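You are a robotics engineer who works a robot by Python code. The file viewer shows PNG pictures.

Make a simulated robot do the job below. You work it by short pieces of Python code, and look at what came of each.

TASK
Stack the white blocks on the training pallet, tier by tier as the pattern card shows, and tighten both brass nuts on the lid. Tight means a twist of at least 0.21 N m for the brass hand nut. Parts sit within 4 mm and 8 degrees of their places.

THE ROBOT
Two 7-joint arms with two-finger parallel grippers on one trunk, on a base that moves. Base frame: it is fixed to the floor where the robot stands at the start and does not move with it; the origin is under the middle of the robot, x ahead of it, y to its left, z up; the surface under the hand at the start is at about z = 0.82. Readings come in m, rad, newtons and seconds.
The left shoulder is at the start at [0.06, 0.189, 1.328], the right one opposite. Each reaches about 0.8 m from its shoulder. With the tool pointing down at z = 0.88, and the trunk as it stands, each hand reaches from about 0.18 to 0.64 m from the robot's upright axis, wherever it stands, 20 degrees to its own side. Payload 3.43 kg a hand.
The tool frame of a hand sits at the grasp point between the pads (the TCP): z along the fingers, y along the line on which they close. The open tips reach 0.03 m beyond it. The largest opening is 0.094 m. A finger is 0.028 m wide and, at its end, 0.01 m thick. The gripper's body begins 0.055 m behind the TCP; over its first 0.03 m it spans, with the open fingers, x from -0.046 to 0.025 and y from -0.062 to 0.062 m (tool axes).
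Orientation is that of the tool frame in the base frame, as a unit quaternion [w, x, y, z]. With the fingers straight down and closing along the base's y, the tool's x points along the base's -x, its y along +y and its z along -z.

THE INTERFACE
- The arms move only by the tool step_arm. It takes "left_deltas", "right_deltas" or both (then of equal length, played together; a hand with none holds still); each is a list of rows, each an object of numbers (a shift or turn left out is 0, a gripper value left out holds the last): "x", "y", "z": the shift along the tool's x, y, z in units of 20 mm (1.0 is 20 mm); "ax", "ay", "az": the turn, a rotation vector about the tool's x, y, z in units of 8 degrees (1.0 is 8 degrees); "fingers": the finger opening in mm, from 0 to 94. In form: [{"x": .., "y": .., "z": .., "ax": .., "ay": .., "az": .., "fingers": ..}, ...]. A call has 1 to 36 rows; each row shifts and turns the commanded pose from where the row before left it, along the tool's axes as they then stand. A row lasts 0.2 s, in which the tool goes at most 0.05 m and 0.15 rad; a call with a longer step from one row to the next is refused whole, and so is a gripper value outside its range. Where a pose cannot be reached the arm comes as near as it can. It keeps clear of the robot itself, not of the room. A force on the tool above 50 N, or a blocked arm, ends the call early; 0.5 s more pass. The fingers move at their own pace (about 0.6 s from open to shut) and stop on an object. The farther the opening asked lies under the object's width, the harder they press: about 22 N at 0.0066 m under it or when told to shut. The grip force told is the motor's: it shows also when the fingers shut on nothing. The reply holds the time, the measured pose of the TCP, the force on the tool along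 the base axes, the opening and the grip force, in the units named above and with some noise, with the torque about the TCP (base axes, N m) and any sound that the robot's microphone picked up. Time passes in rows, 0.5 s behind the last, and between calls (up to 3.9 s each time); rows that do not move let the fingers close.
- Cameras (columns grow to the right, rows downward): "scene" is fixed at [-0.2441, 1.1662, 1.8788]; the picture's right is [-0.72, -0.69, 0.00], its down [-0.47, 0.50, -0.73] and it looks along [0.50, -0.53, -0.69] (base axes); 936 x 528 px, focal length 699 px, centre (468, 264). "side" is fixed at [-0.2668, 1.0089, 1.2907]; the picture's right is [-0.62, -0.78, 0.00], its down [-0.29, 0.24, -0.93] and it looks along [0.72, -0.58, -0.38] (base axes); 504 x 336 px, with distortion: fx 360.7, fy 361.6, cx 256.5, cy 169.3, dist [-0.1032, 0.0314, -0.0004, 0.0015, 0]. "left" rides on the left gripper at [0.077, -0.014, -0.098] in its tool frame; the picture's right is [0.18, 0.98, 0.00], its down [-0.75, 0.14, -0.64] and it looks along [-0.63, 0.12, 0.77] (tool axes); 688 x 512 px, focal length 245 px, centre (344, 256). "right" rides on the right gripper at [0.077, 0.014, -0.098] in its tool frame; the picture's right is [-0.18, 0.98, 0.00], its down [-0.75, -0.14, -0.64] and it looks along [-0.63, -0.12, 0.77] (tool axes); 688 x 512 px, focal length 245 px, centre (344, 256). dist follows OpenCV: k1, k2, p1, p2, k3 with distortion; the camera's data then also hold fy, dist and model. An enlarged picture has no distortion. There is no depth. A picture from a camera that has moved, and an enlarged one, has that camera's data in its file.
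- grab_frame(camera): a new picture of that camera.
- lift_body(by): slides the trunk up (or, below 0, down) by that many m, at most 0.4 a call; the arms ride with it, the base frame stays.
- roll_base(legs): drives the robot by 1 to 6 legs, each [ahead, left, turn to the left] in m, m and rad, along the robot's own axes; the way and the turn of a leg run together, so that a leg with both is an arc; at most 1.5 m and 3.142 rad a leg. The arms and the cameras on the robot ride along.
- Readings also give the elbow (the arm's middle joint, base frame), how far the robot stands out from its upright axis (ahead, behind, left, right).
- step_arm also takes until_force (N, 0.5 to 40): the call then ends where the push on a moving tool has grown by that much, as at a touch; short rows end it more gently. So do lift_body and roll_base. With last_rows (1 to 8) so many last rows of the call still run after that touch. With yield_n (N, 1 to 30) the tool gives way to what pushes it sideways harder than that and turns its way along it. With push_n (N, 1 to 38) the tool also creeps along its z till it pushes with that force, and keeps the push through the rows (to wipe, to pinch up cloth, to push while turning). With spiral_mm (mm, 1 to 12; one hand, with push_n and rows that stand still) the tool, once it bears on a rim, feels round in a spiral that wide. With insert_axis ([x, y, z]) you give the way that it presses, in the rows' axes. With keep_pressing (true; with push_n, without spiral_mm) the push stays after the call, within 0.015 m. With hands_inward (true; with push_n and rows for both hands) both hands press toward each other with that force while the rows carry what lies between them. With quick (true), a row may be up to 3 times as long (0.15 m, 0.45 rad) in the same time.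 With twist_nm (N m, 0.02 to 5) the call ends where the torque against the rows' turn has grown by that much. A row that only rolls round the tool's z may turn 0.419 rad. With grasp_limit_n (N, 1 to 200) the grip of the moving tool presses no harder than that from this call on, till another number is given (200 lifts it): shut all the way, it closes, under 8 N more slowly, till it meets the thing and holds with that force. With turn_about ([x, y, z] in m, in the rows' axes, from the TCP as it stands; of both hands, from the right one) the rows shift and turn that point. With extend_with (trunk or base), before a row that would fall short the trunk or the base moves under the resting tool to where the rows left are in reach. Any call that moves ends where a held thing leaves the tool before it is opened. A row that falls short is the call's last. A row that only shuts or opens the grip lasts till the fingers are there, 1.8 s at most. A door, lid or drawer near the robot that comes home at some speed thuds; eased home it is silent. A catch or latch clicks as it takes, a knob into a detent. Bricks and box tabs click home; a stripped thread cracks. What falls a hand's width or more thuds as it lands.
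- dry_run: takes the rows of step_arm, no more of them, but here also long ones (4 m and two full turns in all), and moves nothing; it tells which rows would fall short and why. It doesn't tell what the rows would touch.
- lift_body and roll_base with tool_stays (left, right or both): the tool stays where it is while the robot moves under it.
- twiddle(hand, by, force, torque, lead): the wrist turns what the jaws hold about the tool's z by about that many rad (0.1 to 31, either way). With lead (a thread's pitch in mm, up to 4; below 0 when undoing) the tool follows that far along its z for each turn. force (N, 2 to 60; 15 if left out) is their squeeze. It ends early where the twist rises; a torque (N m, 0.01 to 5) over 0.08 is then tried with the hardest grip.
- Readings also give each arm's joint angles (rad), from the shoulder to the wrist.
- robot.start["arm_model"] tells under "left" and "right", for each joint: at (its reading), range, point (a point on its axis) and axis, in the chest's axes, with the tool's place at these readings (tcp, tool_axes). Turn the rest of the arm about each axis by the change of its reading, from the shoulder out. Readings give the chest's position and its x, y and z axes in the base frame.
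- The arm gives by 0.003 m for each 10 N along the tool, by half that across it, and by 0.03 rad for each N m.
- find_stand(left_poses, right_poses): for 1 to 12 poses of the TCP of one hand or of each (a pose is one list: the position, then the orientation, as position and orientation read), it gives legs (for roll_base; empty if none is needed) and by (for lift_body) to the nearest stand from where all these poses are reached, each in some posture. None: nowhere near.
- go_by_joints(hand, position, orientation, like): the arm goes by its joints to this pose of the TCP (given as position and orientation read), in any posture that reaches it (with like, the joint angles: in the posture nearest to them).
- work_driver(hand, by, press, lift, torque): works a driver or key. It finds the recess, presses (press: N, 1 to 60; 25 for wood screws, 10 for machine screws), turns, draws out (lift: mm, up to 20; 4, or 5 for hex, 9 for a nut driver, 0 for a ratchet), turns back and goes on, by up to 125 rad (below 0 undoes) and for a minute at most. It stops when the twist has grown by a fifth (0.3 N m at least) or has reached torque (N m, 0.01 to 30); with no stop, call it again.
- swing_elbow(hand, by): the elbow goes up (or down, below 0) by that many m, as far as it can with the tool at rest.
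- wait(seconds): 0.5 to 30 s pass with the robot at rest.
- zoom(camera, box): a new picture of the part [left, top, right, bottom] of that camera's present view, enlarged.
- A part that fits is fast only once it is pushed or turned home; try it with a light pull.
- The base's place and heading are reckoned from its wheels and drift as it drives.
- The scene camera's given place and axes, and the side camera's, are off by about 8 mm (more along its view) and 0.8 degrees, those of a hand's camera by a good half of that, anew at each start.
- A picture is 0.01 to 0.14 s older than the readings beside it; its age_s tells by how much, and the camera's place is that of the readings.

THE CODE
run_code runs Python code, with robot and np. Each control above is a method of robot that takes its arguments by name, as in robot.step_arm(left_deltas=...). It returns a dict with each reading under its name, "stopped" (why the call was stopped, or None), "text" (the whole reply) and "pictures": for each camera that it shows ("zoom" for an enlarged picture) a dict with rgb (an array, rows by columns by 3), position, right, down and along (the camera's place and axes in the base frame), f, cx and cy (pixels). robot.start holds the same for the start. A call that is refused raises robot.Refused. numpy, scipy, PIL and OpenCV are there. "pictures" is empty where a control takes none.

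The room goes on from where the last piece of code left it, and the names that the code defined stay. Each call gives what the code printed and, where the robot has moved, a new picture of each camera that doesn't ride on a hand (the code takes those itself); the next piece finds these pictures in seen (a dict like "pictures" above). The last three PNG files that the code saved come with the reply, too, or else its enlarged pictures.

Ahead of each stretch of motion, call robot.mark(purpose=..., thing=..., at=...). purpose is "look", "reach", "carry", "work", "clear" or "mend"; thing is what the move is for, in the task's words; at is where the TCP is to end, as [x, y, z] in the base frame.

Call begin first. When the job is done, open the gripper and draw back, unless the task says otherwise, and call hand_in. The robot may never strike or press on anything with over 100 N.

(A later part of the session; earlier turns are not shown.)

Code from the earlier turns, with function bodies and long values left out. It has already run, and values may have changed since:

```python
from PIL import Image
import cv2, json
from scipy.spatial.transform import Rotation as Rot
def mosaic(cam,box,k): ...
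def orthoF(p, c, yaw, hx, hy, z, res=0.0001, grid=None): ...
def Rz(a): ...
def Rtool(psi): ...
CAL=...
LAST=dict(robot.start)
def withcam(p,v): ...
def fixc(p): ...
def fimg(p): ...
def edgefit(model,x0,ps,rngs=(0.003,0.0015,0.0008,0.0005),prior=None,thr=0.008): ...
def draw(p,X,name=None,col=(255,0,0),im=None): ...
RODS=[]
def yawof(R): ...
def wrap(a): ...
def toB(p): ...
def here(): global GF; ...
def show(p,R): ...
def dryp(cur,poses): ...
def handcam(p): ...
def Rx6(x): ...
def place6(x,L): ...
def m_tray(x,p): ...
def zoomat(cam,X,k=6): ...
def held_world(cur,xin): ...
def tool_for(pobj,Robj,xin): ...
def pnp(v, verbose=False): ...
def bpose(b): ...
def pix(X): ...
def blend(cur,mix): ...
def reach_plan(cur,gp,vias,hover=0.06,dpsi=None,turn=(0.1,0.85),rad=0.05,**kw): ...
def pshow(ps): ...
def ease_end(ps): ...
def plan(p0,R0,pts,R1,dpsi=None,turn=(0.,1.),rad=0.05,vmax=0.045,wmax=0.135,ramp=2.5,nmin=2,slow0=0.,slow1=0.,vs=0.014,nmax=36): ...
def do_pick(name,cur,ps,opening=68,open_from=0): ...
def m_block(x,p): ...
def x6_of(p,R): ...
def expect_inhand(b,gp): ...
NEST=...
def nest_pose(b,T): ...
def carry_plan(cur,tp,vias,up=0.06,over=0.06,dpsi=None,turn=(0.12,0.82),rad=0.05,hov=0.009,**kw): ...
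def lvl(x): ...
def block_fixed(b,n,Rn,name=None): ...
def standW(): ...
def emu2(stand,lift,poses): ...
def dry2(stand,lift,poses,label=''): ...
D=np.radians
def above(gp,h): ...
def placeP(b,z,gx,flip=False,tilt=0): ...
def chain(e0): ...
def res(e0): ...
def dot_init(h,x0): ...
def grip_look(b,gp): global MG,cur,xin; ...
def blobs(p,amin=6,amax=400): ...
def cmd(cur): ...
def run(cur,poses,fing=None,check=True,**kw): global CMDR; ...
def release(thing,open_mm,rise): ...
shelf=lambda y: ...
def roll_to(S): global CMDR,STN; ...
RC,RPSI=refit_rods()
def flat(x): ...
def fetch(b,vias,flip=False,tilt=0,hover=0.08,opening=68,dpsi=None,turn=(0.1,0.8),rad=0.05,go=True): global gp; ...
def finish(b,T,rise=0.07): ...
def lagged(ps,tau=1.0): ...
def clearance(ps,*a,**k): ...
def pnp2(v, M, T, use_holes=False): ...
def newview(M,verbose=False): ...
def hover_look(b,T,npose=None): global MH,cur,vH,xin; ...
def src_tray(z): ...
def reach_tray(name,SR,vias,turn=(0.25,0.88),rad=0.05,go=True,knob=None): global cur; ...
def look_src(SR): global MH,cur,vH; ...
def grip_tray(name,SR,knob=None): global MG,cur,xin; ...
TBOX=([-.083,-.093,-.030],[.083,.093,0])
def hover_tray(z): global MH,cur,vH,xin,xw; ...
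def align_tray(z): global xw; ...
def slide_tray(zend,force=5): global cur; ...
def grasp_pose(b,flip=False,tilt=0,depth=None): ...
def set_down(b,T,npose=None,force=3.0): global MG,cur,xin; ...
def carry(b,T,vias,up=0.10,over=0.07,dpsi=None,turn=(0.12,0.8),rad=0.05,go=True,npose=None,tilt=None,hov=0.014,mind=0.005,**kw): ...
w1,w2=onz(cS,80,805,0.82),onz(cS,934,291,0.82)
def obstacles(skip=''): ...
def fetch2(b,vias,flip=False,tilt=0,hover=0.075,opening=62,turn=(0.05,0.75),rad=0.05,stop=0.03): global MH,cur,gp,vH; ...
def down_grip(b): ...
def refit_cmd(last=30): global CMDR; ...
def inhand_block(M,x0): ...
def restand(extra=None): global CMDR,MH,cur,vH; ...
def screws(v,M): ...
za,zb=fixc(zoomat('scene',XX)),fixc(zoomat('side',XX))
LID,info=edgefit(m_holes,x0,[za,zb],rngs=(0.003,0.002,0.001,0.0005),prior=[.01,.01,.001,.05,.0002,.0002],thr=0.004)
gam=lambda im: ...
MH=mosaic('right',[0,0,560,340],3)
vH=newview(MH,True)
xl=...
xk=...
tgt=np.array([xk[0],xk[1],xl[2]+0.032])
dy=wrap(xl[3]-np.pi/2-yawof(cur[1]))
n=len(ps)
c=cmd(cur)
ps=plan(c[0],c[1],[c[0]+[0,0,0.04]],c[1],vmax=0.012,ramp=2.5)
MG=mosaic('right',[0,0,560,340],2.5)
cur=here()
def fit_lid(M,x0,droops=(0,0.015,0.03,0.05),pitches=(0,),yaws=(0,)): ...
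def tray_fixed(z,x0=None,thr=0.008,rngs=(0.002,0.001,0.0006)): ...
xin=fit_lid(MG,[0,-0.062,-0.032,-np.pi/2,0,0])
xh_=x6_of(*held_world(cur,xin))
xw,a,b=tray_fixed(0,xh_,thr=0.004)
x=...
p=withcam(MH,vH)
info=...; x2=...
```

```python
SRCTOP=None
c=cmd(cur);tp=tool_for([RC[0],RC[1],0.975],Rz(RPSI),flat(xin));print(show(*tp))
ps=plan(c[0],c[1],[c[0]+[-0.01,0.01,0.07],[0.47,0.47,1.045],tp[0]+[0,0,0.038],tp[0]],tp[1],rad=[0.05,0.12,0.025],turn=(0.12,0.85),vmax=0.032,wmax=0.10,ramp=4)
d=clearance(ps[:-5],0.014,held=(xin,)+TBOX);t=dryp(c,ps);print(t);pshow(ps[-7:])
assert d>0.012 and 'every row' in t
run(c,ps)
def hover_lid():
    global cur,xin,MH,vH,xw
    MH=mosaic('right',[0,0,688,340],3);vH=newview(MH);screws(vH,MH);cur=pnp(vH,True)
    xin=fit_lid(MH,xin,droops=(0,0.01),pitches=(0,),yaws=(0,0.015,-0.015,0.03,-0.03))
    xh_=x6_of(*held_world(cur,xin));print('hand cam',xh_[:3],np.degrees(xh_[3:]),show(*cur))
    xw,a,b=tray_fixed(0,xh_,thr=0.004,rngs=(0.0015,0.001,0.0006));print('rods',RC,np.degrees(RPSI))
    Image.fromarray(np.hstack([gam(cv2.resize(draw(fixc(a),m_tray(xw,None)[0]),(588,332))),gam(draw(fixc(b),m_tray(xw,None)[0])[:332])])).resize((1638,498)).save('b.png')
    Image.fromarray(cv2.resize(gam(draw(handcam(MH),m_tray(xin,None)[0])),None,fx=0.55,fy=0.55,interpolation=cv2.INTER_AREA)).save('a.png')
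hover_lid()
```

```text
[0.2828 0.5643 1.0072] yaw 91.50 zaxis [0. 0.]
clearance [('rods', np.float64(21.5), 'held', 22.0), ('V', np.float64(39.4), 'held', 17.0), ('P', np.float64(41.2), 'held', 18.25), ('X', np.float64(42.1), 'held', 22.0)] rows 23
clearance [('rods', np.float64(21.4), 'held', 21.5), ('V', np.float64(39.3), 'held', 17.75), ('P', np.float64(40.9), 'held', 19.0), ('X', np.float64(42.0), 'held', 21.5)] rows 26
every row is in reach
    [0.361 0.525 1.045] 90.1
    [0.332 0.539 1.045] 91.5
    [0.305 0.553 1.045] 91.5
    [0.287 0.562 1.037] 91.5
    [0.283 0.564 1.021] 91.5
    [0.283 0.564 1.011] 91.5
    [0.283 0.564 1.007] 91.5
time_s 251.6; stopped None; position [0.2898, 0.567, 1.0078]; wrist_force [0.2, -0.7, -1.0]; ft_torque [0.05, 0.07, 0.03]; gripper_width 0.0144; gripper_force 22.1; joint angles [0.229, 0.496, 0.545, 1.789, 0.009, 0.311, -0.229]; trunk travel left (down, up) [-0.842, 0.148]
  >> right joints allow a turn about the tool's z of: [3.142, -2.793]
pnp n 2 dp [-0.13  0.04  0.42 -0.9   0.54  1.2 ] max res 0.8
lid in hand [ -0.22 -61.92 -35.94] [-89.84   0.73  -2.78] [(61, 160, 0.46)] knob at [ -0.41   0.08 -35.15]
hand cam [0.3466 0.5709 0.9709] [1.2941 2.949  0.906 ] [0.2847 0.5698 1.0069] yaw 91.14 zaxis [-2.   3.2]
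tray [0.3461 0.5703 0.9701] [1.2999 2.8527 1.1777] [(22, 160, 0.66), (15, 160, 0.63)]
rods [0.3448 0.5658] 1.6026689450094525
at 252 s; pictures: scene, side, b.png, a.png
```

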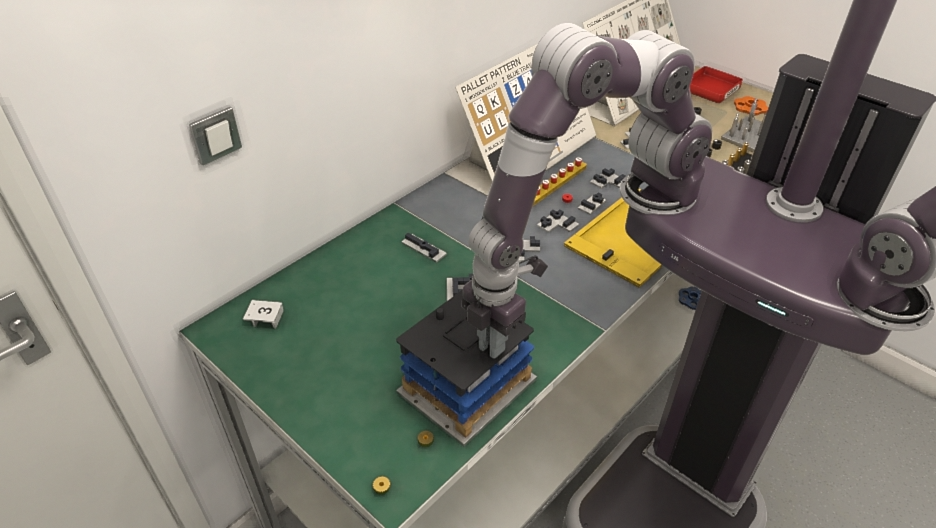

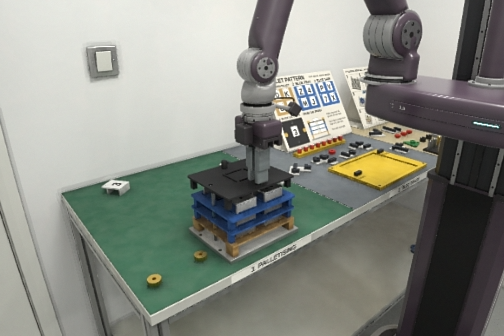

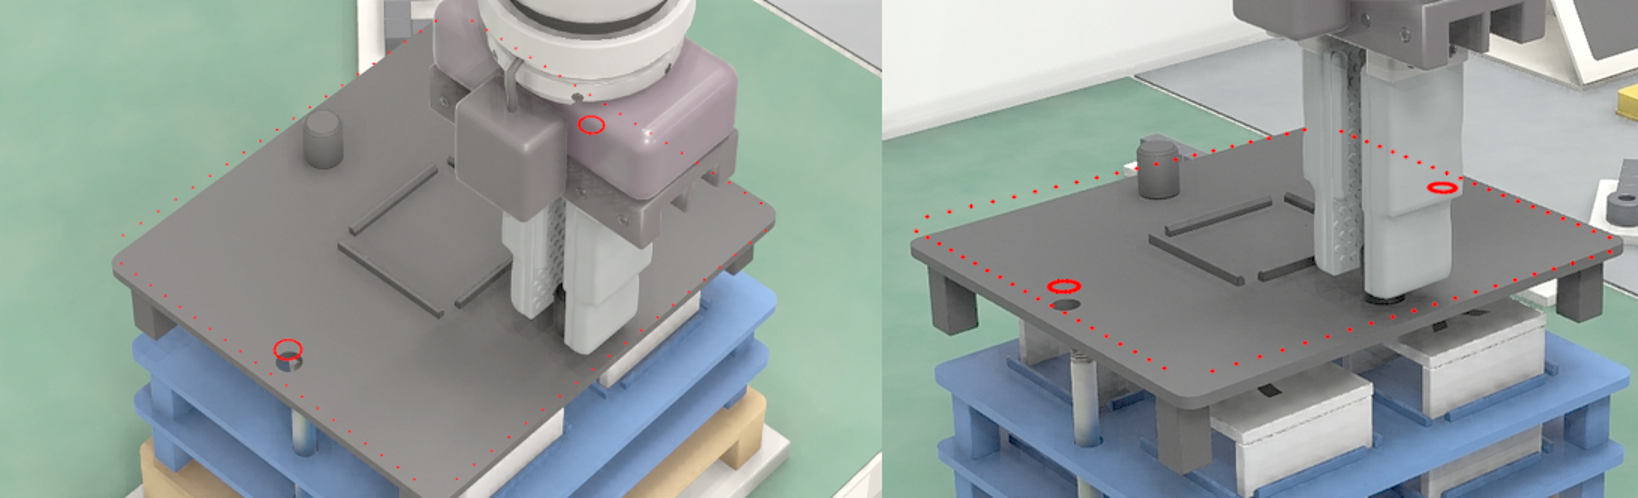

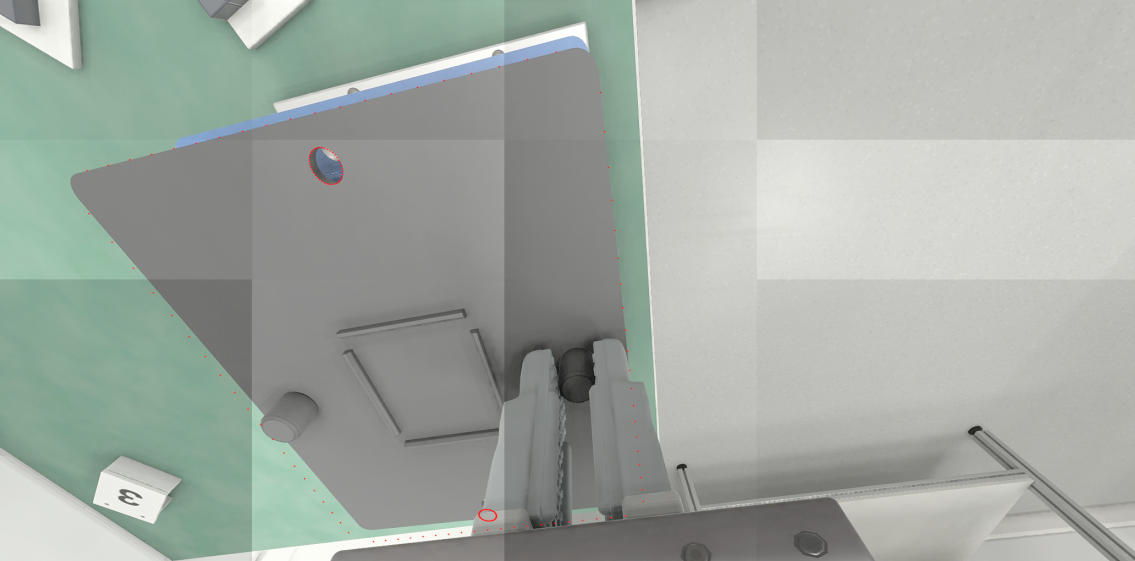

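```python
h=handcam(MH);fimg(h);pw=withcam(MH,vH)
XX=m_tray(np.r_[0.3466,0.57,0.968,RPSI,0,0],None)[0];ra,rb=zoomat('scene',XX),zoomat('side',XX);fa,fb=fixc(ra),fixc(rb)
res_=[]
for dz in (-0.003,-0.005,-0.007):
    for dr in (0,0.02,0.04):
        for pi_ in (-0.02,0,0.02):
            xs=np.array([0,0,0,-np.pi/2,dr,pi_]);xs[:3]=np.array([0,0,-0.032+dz])-Rx6(xs)@[-0.062,0,0]
            x,info=edgefit(m_tray,xs,[h],rngs=(0.002,0.001,0.0005),thr=0.004);res_.append((info[0][0],info[0][2],x))
res_.sort(key=lambda t:-t[0])
for n_,e_,x in res_[:4]: print(n_,e_,(x[:3]*1000).round(2),np.degrees(x[3:]).round(2),'knob',((x[:3]+Rx6(x)@[-0.062,0,0])*1000).round(2))
xin=res_[0][2];xh_=x6_of(*held_world(cur,xin));print('hand',xh_[:3],np.degrees(xh_[3:]))
xw,info=edgefit(m_tray,xh_,[fa,fb],rngs=(0.002,0.0012,0.0006),thr=0.004);print('fixed',xw[:3],np.degrees(xw[3:]),info)
Image.fromarray(np.hstack([gam(cv2.resize(draw(fa,m_tray(xw,None)[0]),(588,332))),gam(draw(fb,m_tray(xw,None)[0])[:332])])).resize((1638,498)).save('b.png')
Image.fromarray(cv2.resize(gam(draw(h,m_tray(xin,None)[0])),None,fx=0.55,fy=0.55,interpolation=cv2.INTER_AREA)).save('a.png')
```

```text
109 0.56 [ -0.09 -61.82 -39.68] [-89.84   1.14  -0.11] knob [ -0.26   0.17 -38.45]
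107 0.54 [ -0.09 -61.82 -39.69] [-89.84   1.14  -0.1 ] knob [ -0.26   0.17 -38.45]
105 0.52 [ -0.09 -61.82 -39.7 ] [-89.84   1.13  -0.1 ] knob [ -0.26   0.16 -38.47]
104 0.51 [ -0.09 -61.82 -39.71] [-89.84   1.13  -0.1 ] knob [ -0.27   0.17 -38.49]
hand [0.3465 0.5711 0.9671] [1.3028 0.2701 1.2598]
fixed [0.3461 0.5701 0.9674] [1.3964 0.2334 1.1938] [(104, 160, 0.29), (104, 160, 0.22)]
at 252 s; pictures: b.png, a.png
```

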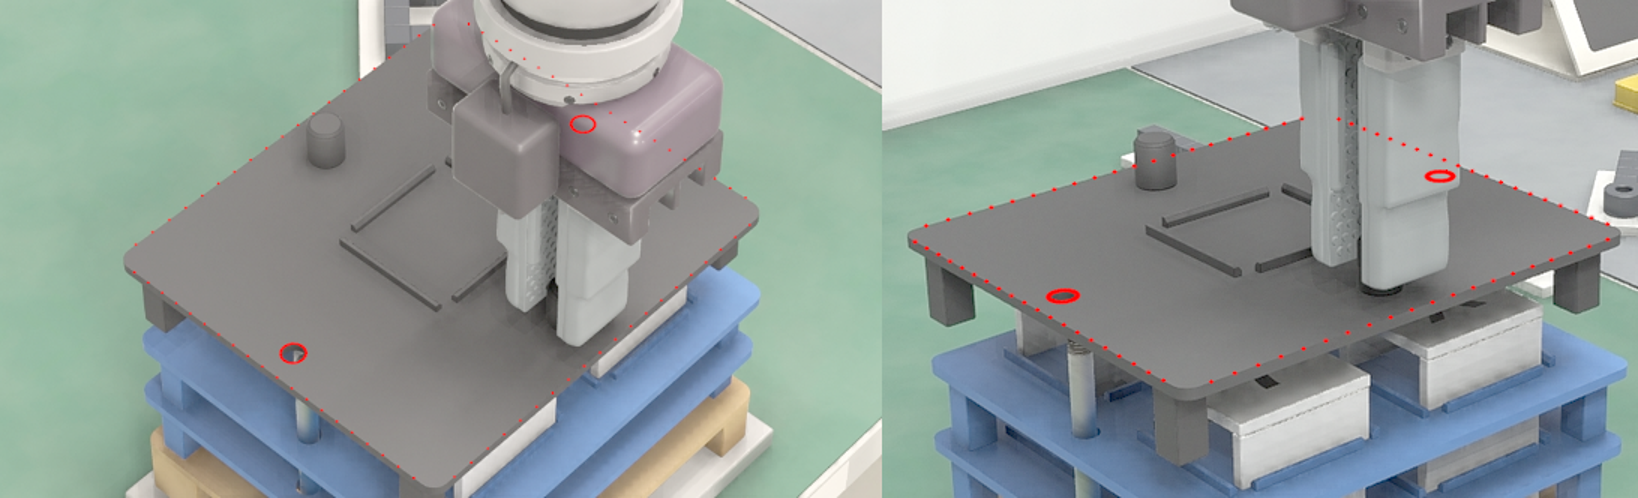

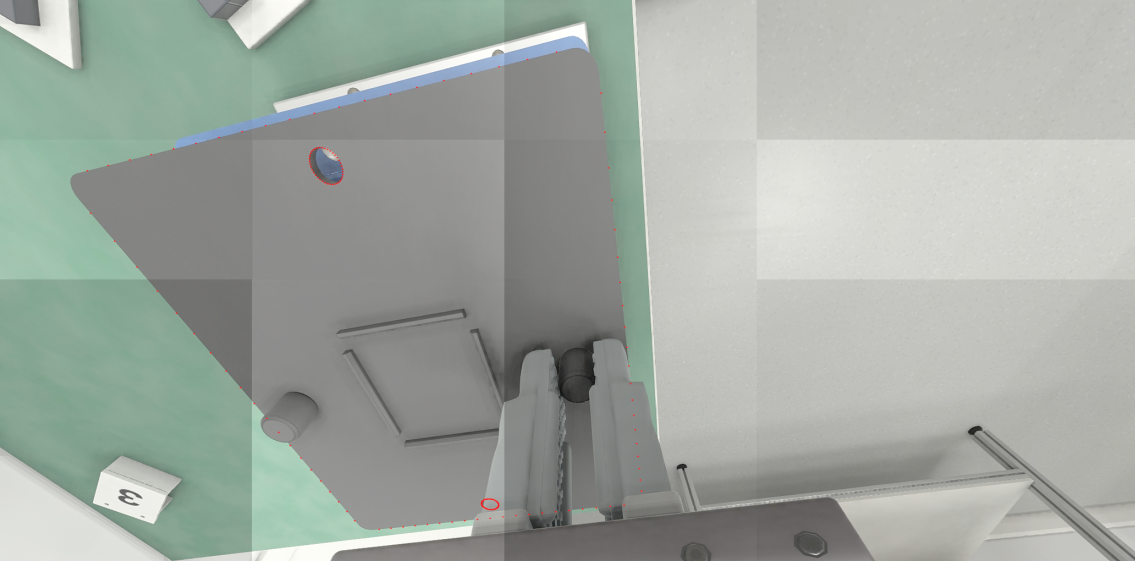

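```python
c=cmd(cur);est=np.r_[0.7*xw[:3]+0.3*xh_[:3],0.7*xw[3:]+0.3*xh_[3:]]
dR=Rz(wrap(RPSI-est[3]))@Rot.from_rotvec([-est[4]*0.5,-est[5]*0.8,0]).as_matrix()
goal=np.array([RC[0],RC[1],0.9695]);p1=goal+dR@(c[0]-est[:3])
ps=plan(c[0],c[1],[p1],dR@c[1],vmax=0.003,wmax=0.01,ramp=2);run(c,ps)
def hover_lid():
    global cur,xin,MH,vH,xw,xh_
    MH=mosaic('right',[0,0,688,340],3);vH=newview(MH);screws(vH,MH);cur=pnp(vH,True);h=handcam(MH);fimg(h);res_=[]
    for dz,dr in ((0,0),(-0.0015,0.005),(-0.003,0.01),(0.0015,-0.01)):
        xs=xin.copy();k0=xs[:3]+Rx6(xs)@[-0.062,0,0]+[0,0,dz];xs[4]+=dr;xs[:3]=k0-Rx6(xs)@[-0.062,0,0]
        x,info=edgefit(m_tray,xs,[h],rngs=(0.002,0.001,0.0005),thr=0.004);res_.append((info[0][0],info[0][2],x))
    n_,e_,xin=max(res_,key=lambda t:t[0]);print(n_,e_,(xin[:3]*1000).round(2),np.degrees(xin[3:]).round(2))
    xh_=x6_of(*held_world(cur,xin));print('hand cam',xh_[:3],np.degrees(xh_[3:]),show(*cur))
    xw,a,b=tray_fixed(0,xh_,thr=0.004,rngs=(0.002,0.0012,0.0006));print('rods',RC,np.degrees(RPSI))
    Image.fromarray(np.hstack([gam(cv2.resize(draw(fixc(a),m_tray(xw,None)[0]),(588,332))),gam(draw(fixc(b),m_tray(xw,None)[0])[:332])])).resize((1638,498)).save('b.png')
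    Image.fromarray(cv2.resize(gam(draw(handcam(MH),m_tray(xin,None)[0])),None,fx=0.55,fy=0.55,interpolation=cv2.INTER_AREA)).save('a.png')
hover_lid()
```

```text
time_s 252.7; stopped None; position [0.2875, 0.5617, 1.0076]; wrist_force [-0.4, 0.6, -2.0]; ft_torque [0.02, 0.09, 0.01]; gripper_width 0.0144; gripper_force 21.5; joint angles [0.213, 0.482, 0.553, 1.806, -0.068, 0.298, -0.14]; trunk travel left (down, up) [-0.842, 0.148]
  >> right joints allow a turn about the tool's z of: [3.142, -2.793]
pnp n 2 dp [-0.    0.6  -0.89  0.22  0.64  1.4 ] max res 0.3
107 0.55 [ -0.09 -61.8  -39.69] [-89.84   1.13  -0.1 ]
hand cam [0.3448 0.5652 0.9693] [ 1.3978  0.0903 -0.083 ] [0.2822 0.564  1.0077] yaw 91.24 zaxis [21.3  0.2]
tray [0.3451 0.5653 0.9697] [ 1.4426  0.0575 -0.0764] [(107, 160, 0.29), (106, 160, 0.18)]
rods [0.3448 0.5658] 1.6026689450094525
at 253 s; pictures: scene, side, b.png, a.png
```

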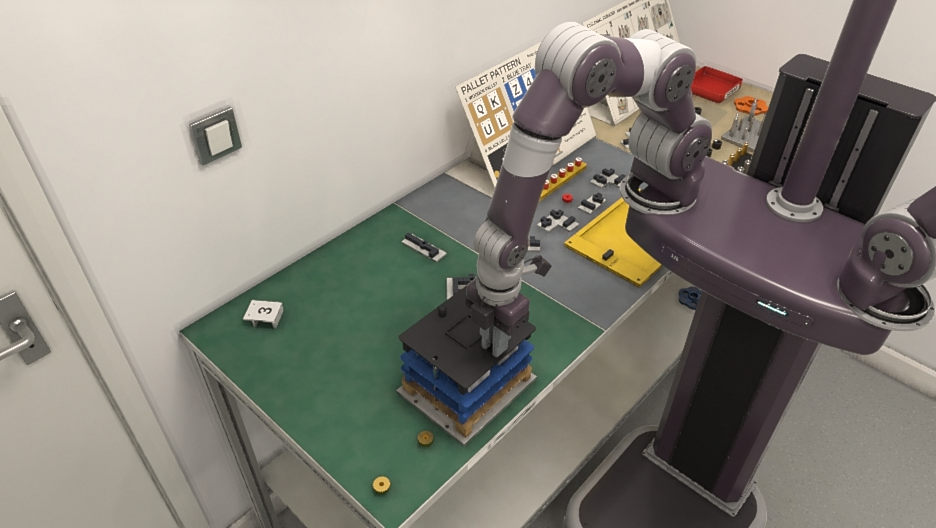

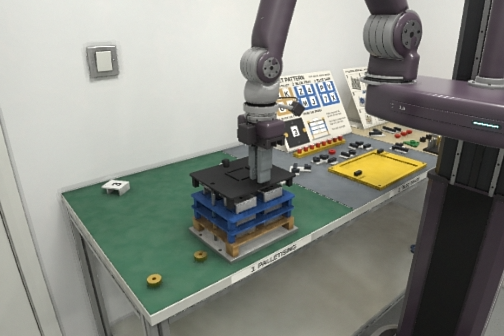

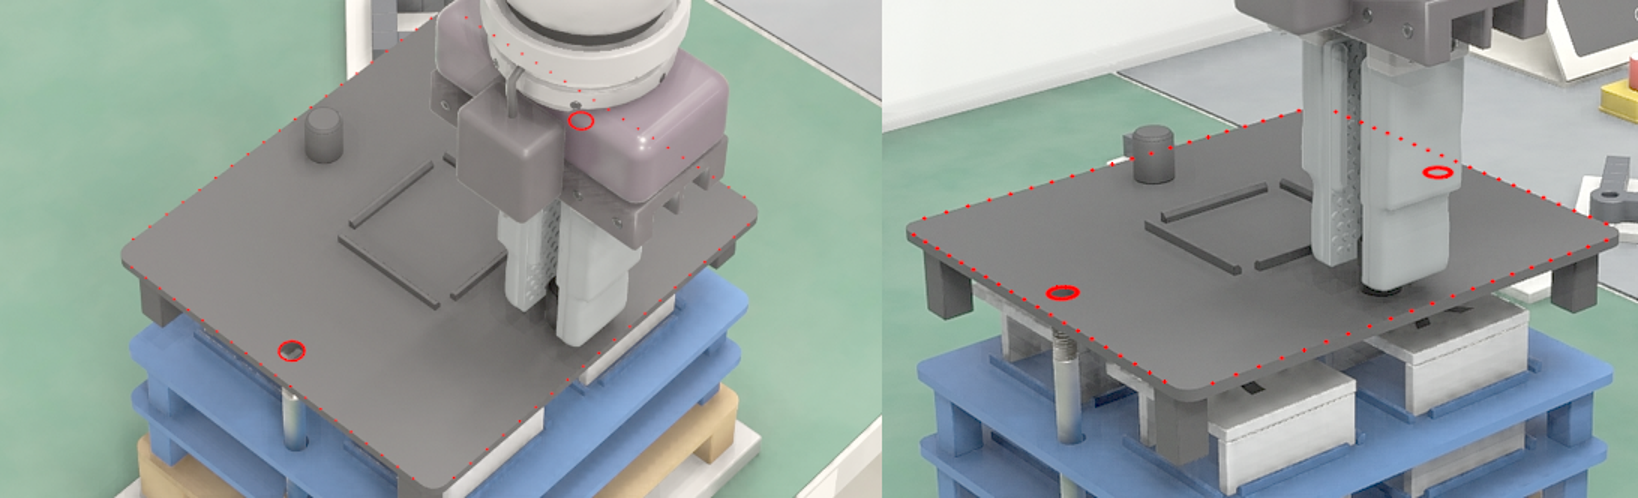

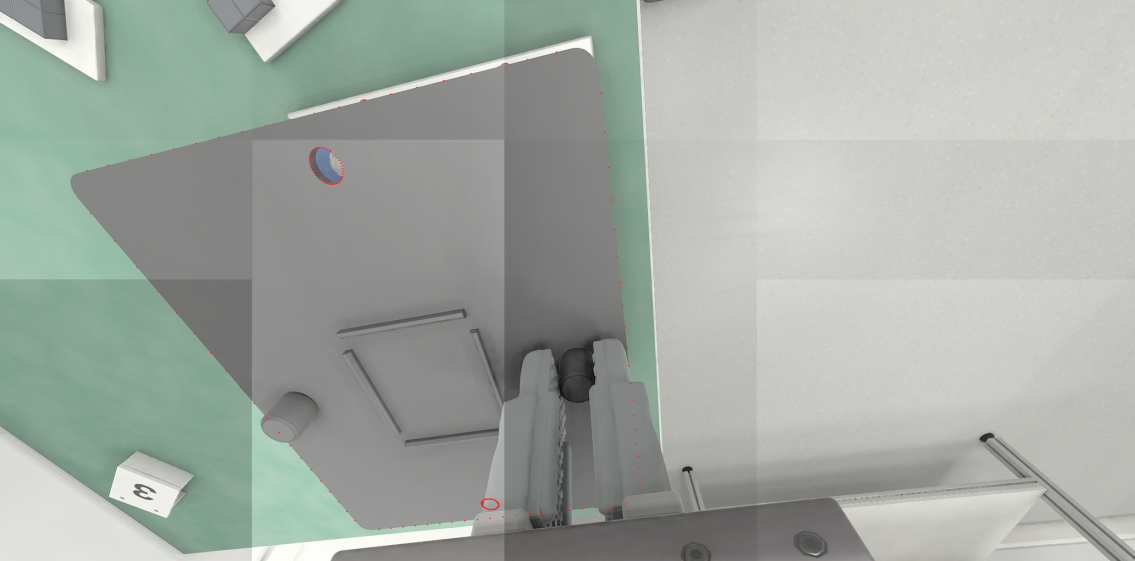

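```python
c=cmd(cur);dy=wrap(RPSI-xw[3]);top=np.array([RC[0],RC[1],xw[2]])+Rz(dy)@(c[0]-xw[:3]);Dz=xw[2]-0.9475
ds=[0.001,0.0025,0.004,0.006,0.008,0.011,0.014,0.017,Dz-0.002,Dz,Dz+0.0015,Dz+0.003]
run(c,[(top-[0,0,d],Rz(dy)@c[1]) for d in ds],until_force=4);cur=here()
T4,a,b=tray_fixed(0,np.r_[RC,0.9475,RPSI,0,0],thr=0.004);Image.fromarray(np.hstack([gam(cv2.resize(draw(fixc(a),m_tray(T4,None)[0]),(588,332))),gam(draw(fixc(b),m_tray(T4,None)[0])[:332])])).resize((1638,498)).save('b.png')
```

```text
time_s 255.6; stopped stopped in row 12 (right hand): the force on the tool changed by as much as was asked; the commanded pose now lies on the row's line, as far along as the tool got; position [0.2868, 0.5613, 0.9861]; wrist_force [0.2, -0.1, -0.1]; ft_torque [0.04, 0.1, -0.01]; gripper_width 0.0144; gripper_force 22.0; joint angles [0.213, 0.543, 0.572, 1.77, -0.07, 0.257, -0.143]; trunk travel left (down, up) [-0.842, 0.148]
  >> right joints allow a turn about the tool's z of: [3.142, -2.793]
  >> stopped in row 12 (right hand): the force on the tool changed by as much as was asked; the commanded pose now lies on the row's line, as far along as the tool got
tray [0.3445 0.5661 0.9474] [ 1.6765 -0.0885  0.0812] [(86, 160, 0.42), (86, 160, 0.5)]
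at 256 s; pictures: scene, side, b.png
```

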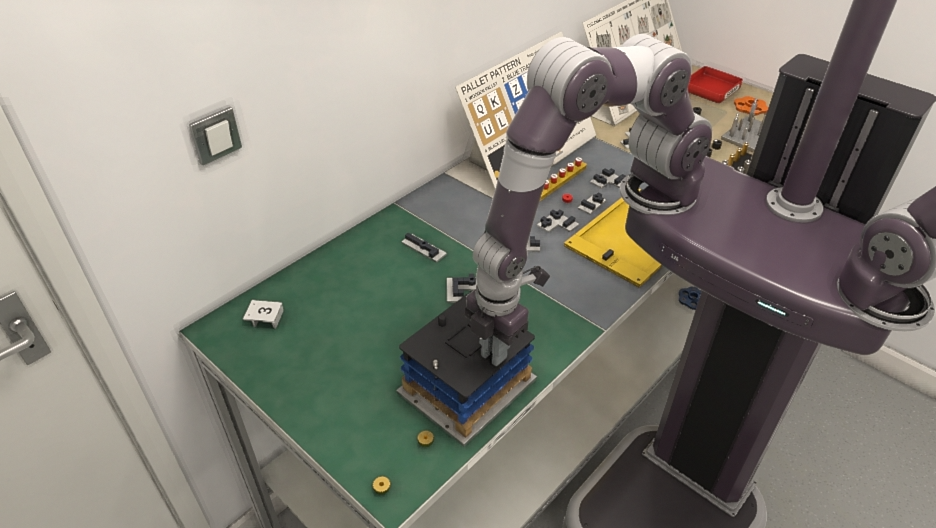

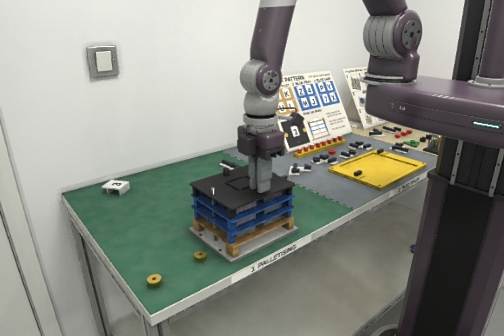

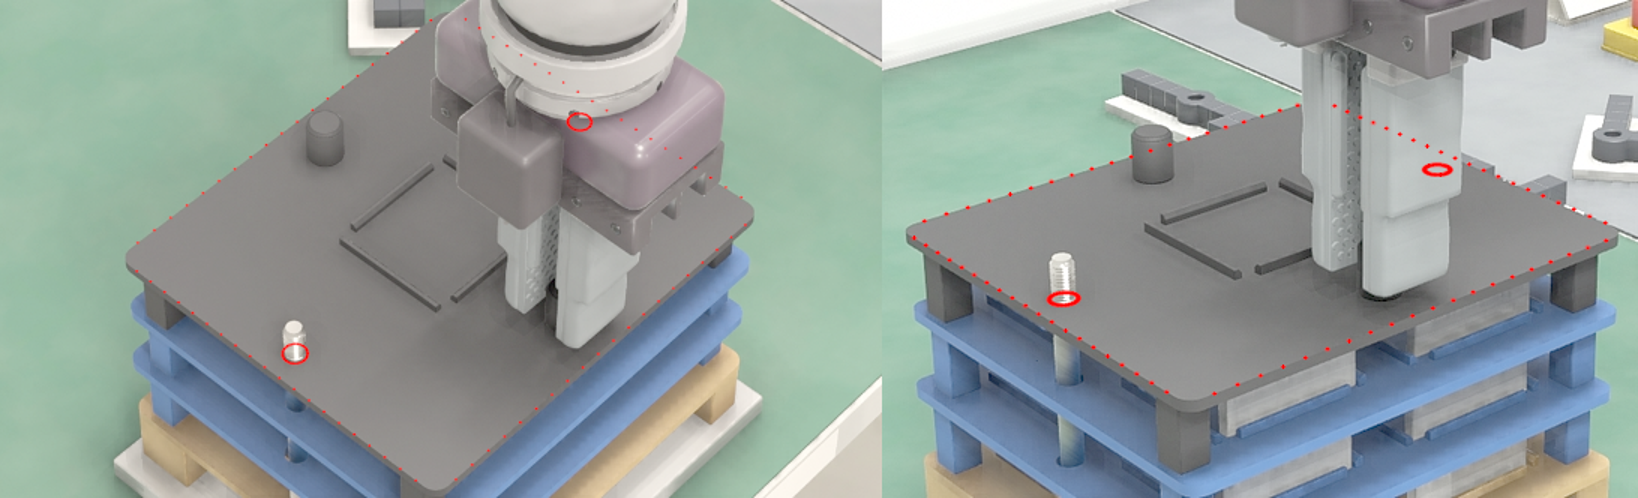

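```python
release('black lid',30,0.035);TRAYTOP=0.9474
T4,a,b=tray_fixed(0,T4,thr=0.004);refit_cmd();cur=cmd(here())
NEST['3']=(0,0);s0=standW();hd=D(91.7)
for adv in (0.175,0.20):
    S4=np.array([s0[0]+adv*np.cos(hd),s0[1]+adv*np.sin(hd),hd]);print(adv,S4)
    mid=(np.array([0.45,0.68,1.02]),Rtool(D(60)))
    for t in (-18,-21):
        gp=grasp_pose('3',False,D(t));tp=tool_for(*nest_pose('3',T4),expect_inhand('3',gp))
        dry2(S4,0,[mid,above(gp,0.08),gp,above(gp,0.08),(np.array([0.45,0.6,1.04]),tp[1]),above(tp,0.05),tp],'3 %d'%t)
    n1,n2=CAL['P']['n1'],CAL['P']['n2']
    dry2(S4,0.1,[(n2+[0,0,0.1],Rtool(0)),(n2+[0,0,0.019],Rtool(0)),(n2+[0,0,0.2],Rtool(0)),(np.r_[RODS[1][:2],1.03],Rtool(0)),(np.r_[RODS[1][:2],0.98],Rtool(0))],'nuts')
```

```text
time_s 257.2; stopped None; position [0.287, 0.5609, 1.021]; wrist_force [-0.2, -0.3, 0.6]; ft_torque [0.0, 0.0, -0.03]; gripper_width 0.03; gripper_force 0.0; joint angles [0.213, 0.449, 0.539, 1.822, -0.058, 0.332, -0.157]; trunk travel left (down, up) [-0.842, 0.148]
  >> right joints allow a turn about the tool's z of: [3.142, -2.793]
tray [0.3447 0.566  0.9473] [1.7142 0.0014 0.0766] [(80, 160, 0.34), (89, 160, 0.4)]
cmd fix mrad [ 0.5  0.  -8.3] rms 0.54
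0.175 [0.0233 0.3376 1.6005]
3 -18 : right hand would fall short: row 3 (row 3: the arm is stretched; short by 0.008 m and 0.0 rad; another posture of the arm reaches the last pose; with extend_with the robot looks for a place from which the rows are in reach)
3 -21 : every row is in reach
nuts : every row is in reach
0.2 [0.0226 0.3626 1.6005]
3 -18 : right hand would fall short: row 7 (row 7: joint 2, 7 at its end (1 is at the shoulder); short by 0.021 m and 0.017 rad; another posture of the arm reaches the last pose; with extend_with the robot looks for a place from which the rows are in reach)
3 -21 : right hand would fall short: row 7 (row 7: joint 2, 7 at its end (1 is at the shoulder); short by 0.041 m and 0.017 rad; another posture of the arm reaches the last pose; with extend_with the robot looks for a place from which the rows are in reach)
nuts : every row is in reach
at 257 s; pictures: scene, side, 885_zoom.png, 886_zoom.png
```

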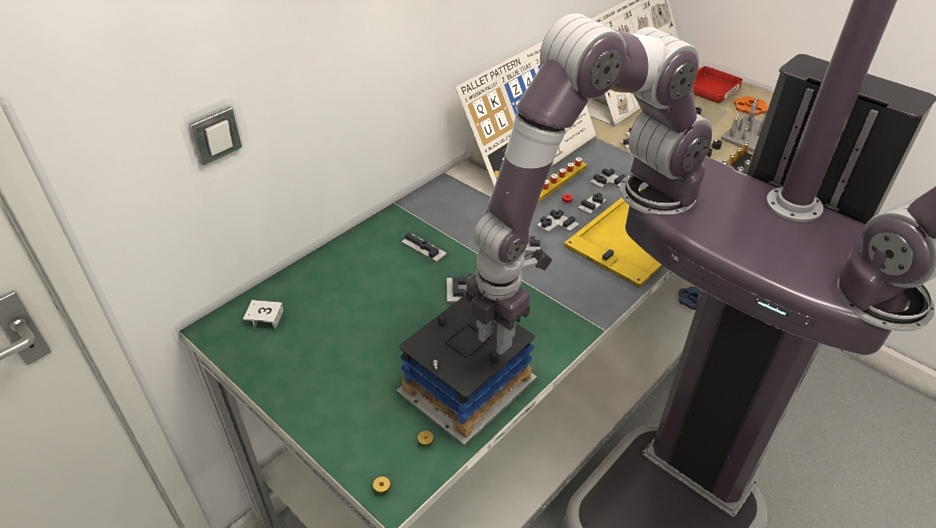

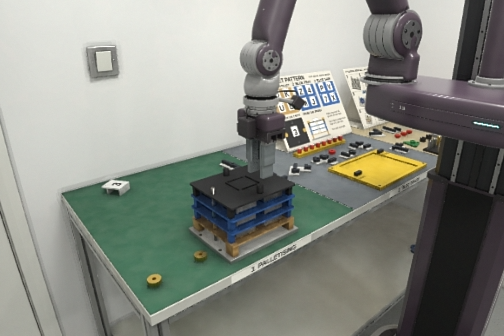

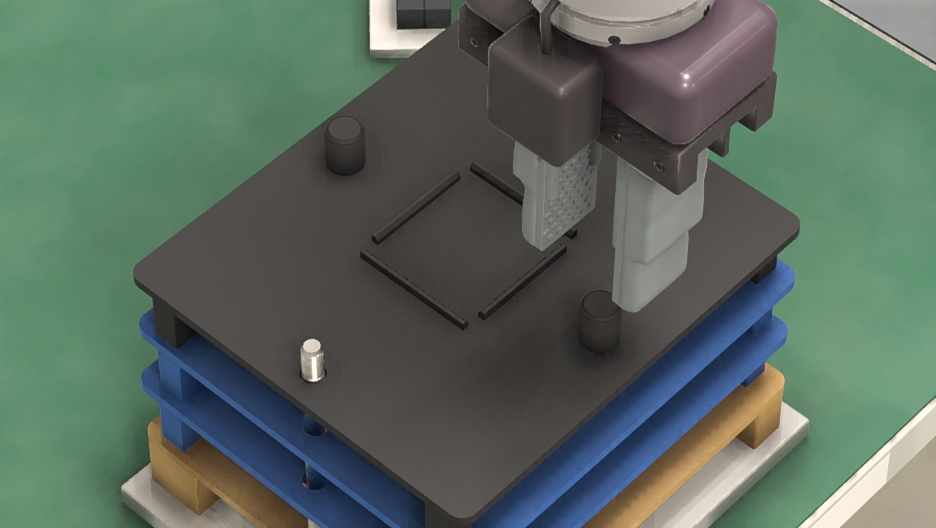

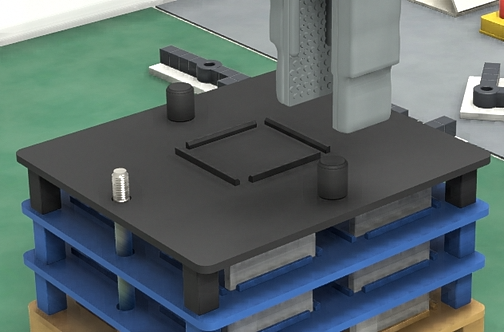

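```python
s0=standW();S4=np.array([s0[0]+0.272*np.cos(hd)-0.001,s0[1]+0.272*np.sin(hd),hd]);print(S4,'gap',shelf(S4[1]+0.15)-S4[0]-0.205)
gp=grasp_pose('3',False,D(-13));tp=tool_for(*nest_pose('3',T4),expect_inhand('3',gp))
here0=cur
dry2(S4,0,[(np.array([0.5,0.8,1.0]),Rtool(D(60))),above(gp,0.08),gp,above(gp,0.08),(tp[0]+[0,0.2,0.05],tp[1])],'3')
S5=np.array([S4[0]-0.2*np.cos(hd),S4[1]-0.2*np.sin(hd),hd])
dry2(S5,0,[above(tp,0.05),tp,above(tp,0.05),(n2+[0,0,0.1],Rtool(0)),(n2+[0,0,0.019],Rtool(0)),(n2+[0,0,0.2],Rtool(0)),(np.r_[RODS[1][:2],1.03],Rtool(0)),(np.r_[RODS[1][:2],0.98],Rtool(0))],'place, nuts')
robot.mark(purpose='reach',thing='white block 3',at=toB(gp[0]))
cur=roll_to(S4);print(show(*cur))
restand(screws);print(show(*cur),standW())
```

```text
[0.0194 0.4346 1.6005] gap 0.024093498137511438
3 : every row is in reach
place, nuts : every row is in reach
time_s 259.6; stopped None; position [0.2775, 0.8342, 1.0202]; wrist_force [0.6, -0.8, -0.6]; ft_torque [0.0, -0.01, -0.01]; gripper_width 0.03; gripper_force 0.1; joint angles [0.213, 0.452, 0.539, 1.819, -0.058, 0.333, -0.157]; trunk travel left (down, up) [-0.842, 0.148]
[0.0267, 0.4335, 1.602]
[0.2713 0.8366 1.02  ] yaw 91.78 zaxis [18.4 -4.1]
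{}
n2 [-4.7359 -4.4873]
stand offset [-1.   0.   5.9] -> [-1.6  1.3  6.6] dp [ 0.25 -0.65  0.2   0.18  0.01  0.22] res 0.2
[0.27   0.8382 1.02  ] yaw 91.82 zaxis [18.4 -4. ] [0.0222 0.435  1.6086]
at 260 s; pictures: scene, side, a.png
```

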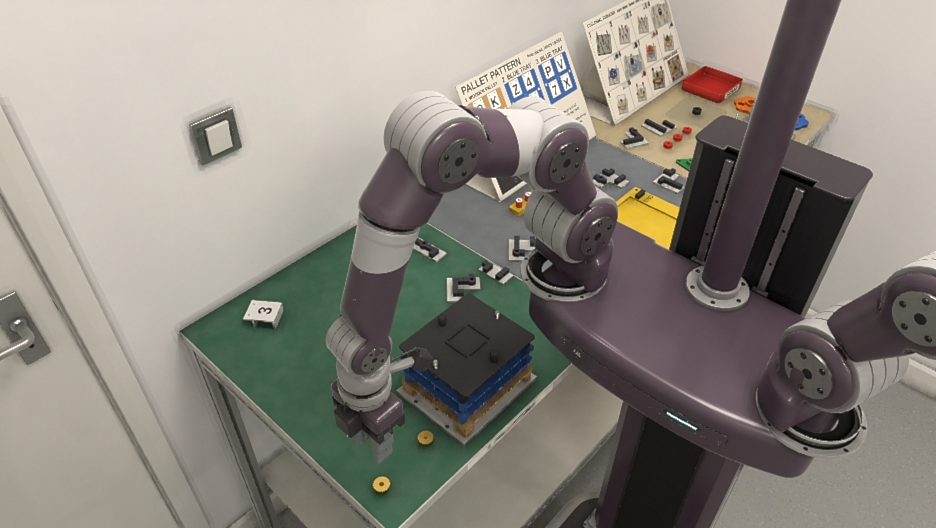

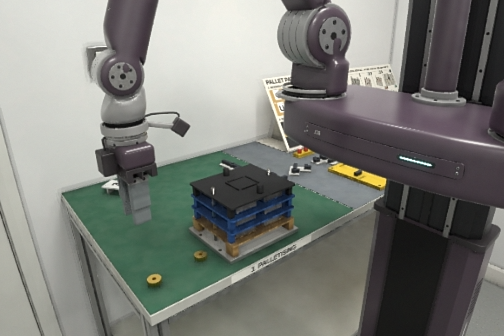

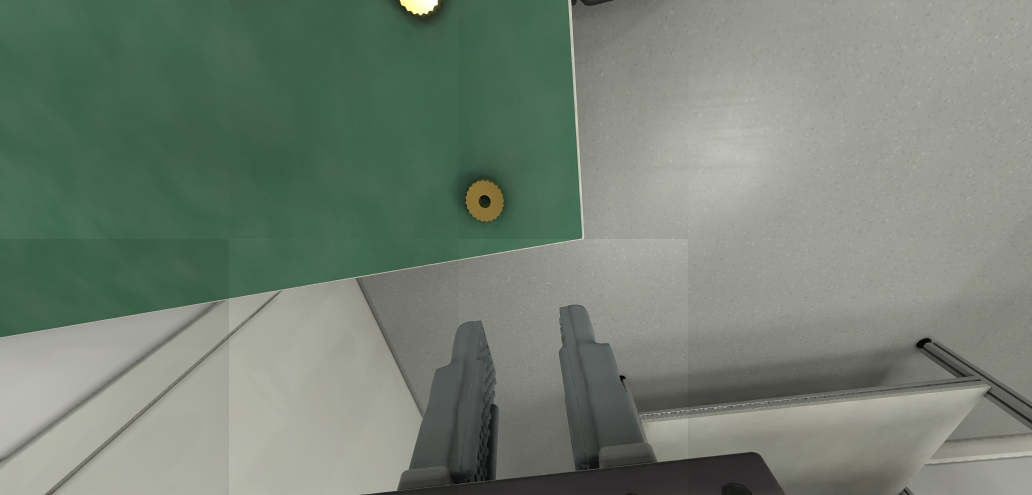

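```python
import inspect
from PIL import Image
for c,f in (('scene','a.png'),('side','b.png'),('right','c.png')):
    Image.fromarray(robot.grab_frame(camera=c)['pictures'][c]['rgb']).save(f)
cur=here();print(show(*cur),standW(),S5)
```

```text
[0.2701 0.8381 1.02  ] yaw 91.82 zaxis [18.4 -4.1] [0.0222 0.435  1.6086] [0.0254 0.2347 1.6005]
at 260 s; pictures: a.png, b.png, c.png
```

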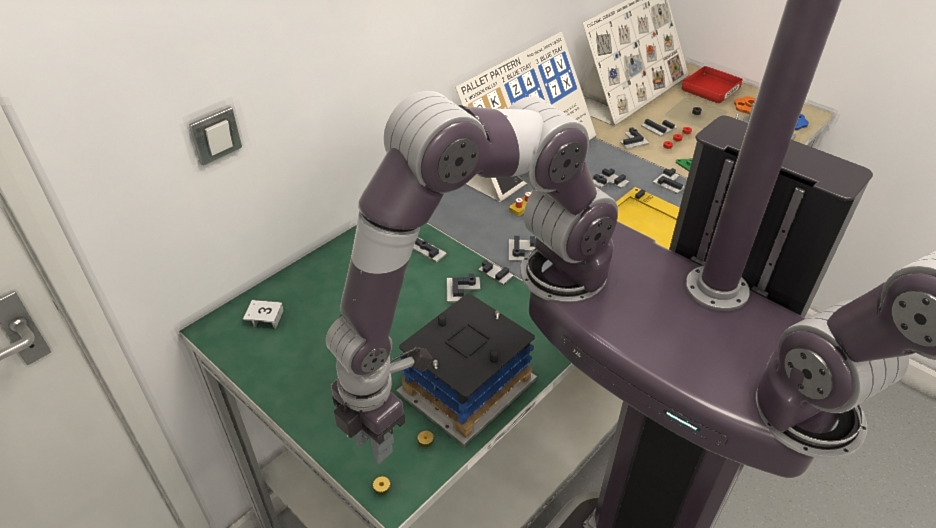

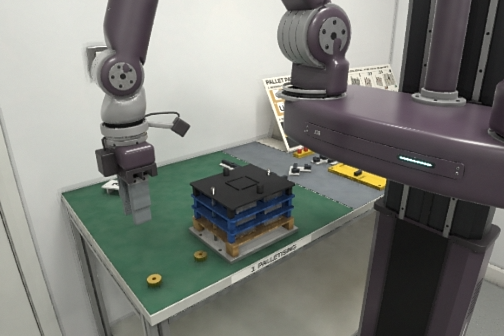

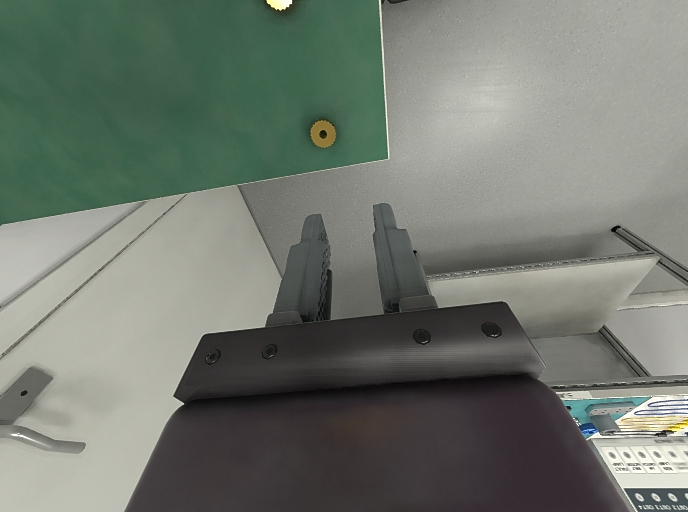

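```python
gp=grasp_pose('3',False,D(-13));c=cmd(here());print(show(*gp), show(*c))
ps=plan(c[0],c[1],[gp[0]+[-0.03,0,0.085],gp[0]+[0,0,0.03]],gp[1],turn=(0.05,0.8),rad=0.05,ramp=2.5,slow1=0.005)
print(clearance(ps,0.062));print(dryp(c,ps+[gp]));pshow(ps)
print(w1,w2,bpose('3'))
a=zoomat('scene',np.array([[0.70,0.67,0.82],[0.83,0.79,0.85],[0.70,0.79,0.82],[0.83,0.67,0.85]]));Image.fromarray(a['rgb']).save('a.png')
```

```text
[0.7482 0.7188 0.8587] yaw 37.98 zaxis [177.3 138.4] [0.2701 0.8381 1.02  ] yaw 91.80 zaxis [16.9 -1.5]
clearance [('3', np.float64(14.2), 'f1', 15.0), ('wall', np.float64(68.5), 'body', 15.0), ('tray', np.float64(95.9), 'cam', 7.25), ('rods', np.float64(114.1), 'cam', 5.0)] rows 16
clearance [('3', np.float64(14.4), 'f2', 18.0), ('wall', np.float64(68.7), 'body', 18.0), ('tray', np.float64(95.9), 'cam', 8.0), ('rods', np.float64(113.8), 'cam', 5.75)] rows 19
0.014196076063298818
every row is in reach
    [0.277 0.836 1.019] 91.8
    [0.3   0.83  1.015] 91.8
    [0.337 0.82  1.009] 89.7
    [0.379 0.809 1.001] 83.4
    [0.421 0.798 0.994] 75.9
    [0.463 0.787 0.987] 68.4
    [0.505 0.776 0.98 ] 60.9
    [0.547 0.764 0.973] 53.4
    [0.589 0.753 0.966] 45.9
    [0.632 0.742 0.958] 39.8
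    [0.675 0.73  0.951] 38.0
    [0.713 0.722 0.933] 38.0
    [0.734 0.719 0.912] 38.0
    [0.743 0.719 0.897] 38.0
    [0.747 0.719 0.891] 38.0
    [0.748 0.719 0.889] 38.0
[0.8592 0.8754 0.82  ] [0.877  0.2854 0.82  ] (array([0.7606, 0.7284, 0.8429]), np.float64(0.6629600890848297))
at 260 s; pictures: scene, side, a.png
```

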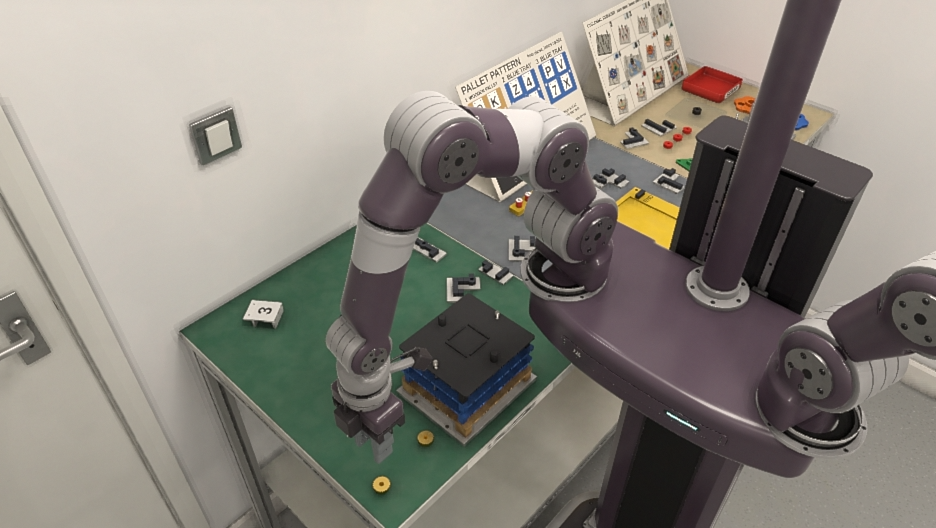

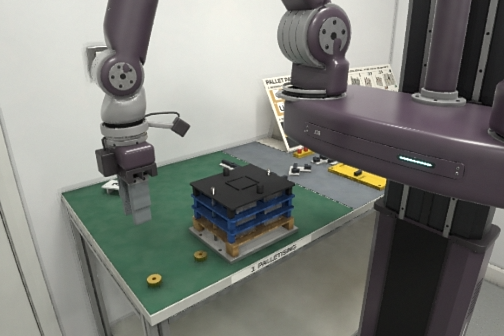

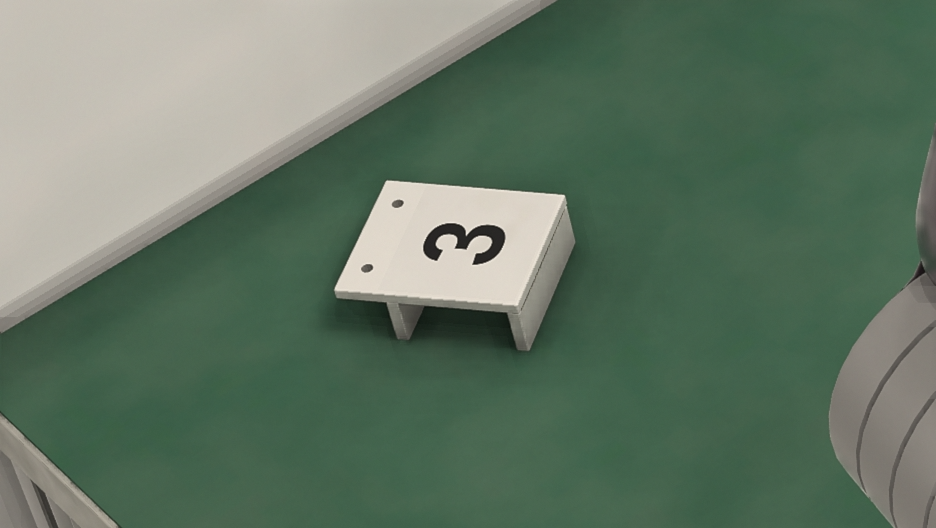

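```python
fetch2('3',[],tilt=D(-13),hover=0.08,opening=64,turn=(0.05,0.8))
```

```text
clearance [('3', np.float64(14.6), 'f1', 15.0), ('wall', np.float64(68.4), 'body', 14.0), ('tray', np.float64(97.9), 'cam', 7.0), ('rods', np.float64(115.8), 'cam', 4.75)] rows 16
clearance [('3', np.float64(14.8), 'f2', 18.0), ('wall', np.float64(68.6), 'body', 18.0), ('tray', np.float64(97.8), 'cam', 8.0), ('rods', np.float64(115.6), 'cam', 5.75)] rows 19
every row is in reach
time_s 264.0; stopped None; position [0.7535, 0.7102, 0.89]; wrist_force [-0.3, 0.1, -0.4]; ft_torque [0.0, -0.02, 0.0]; gripper_width 0.0641; gripper_force 0.1; joint angles [1.246, 1.459, 0.145, 0.709, 0.11, 0.613, -0.387]; trunk travel left (down, up) [-0.842, 0.148]
  >> right joints allow a turn about the tool's z of: [3.316, -2.618]
{'3l': array([-5.1, -2.6]), '3r': array([-5. , -2.7])}
pnp n 2 dp [-0.84  0.52  1.41  0.62 -0.13 -0.03] max res 0.2
[0.7476 0.7187 0.8898] yaw 37.98 zaxis [181.6 136.5] aim [0.7482 0.7188 0.8587] yaw 37.98 zaxis [177.3 138.4]
at 264 s; pictures: scene, side, a.png
```

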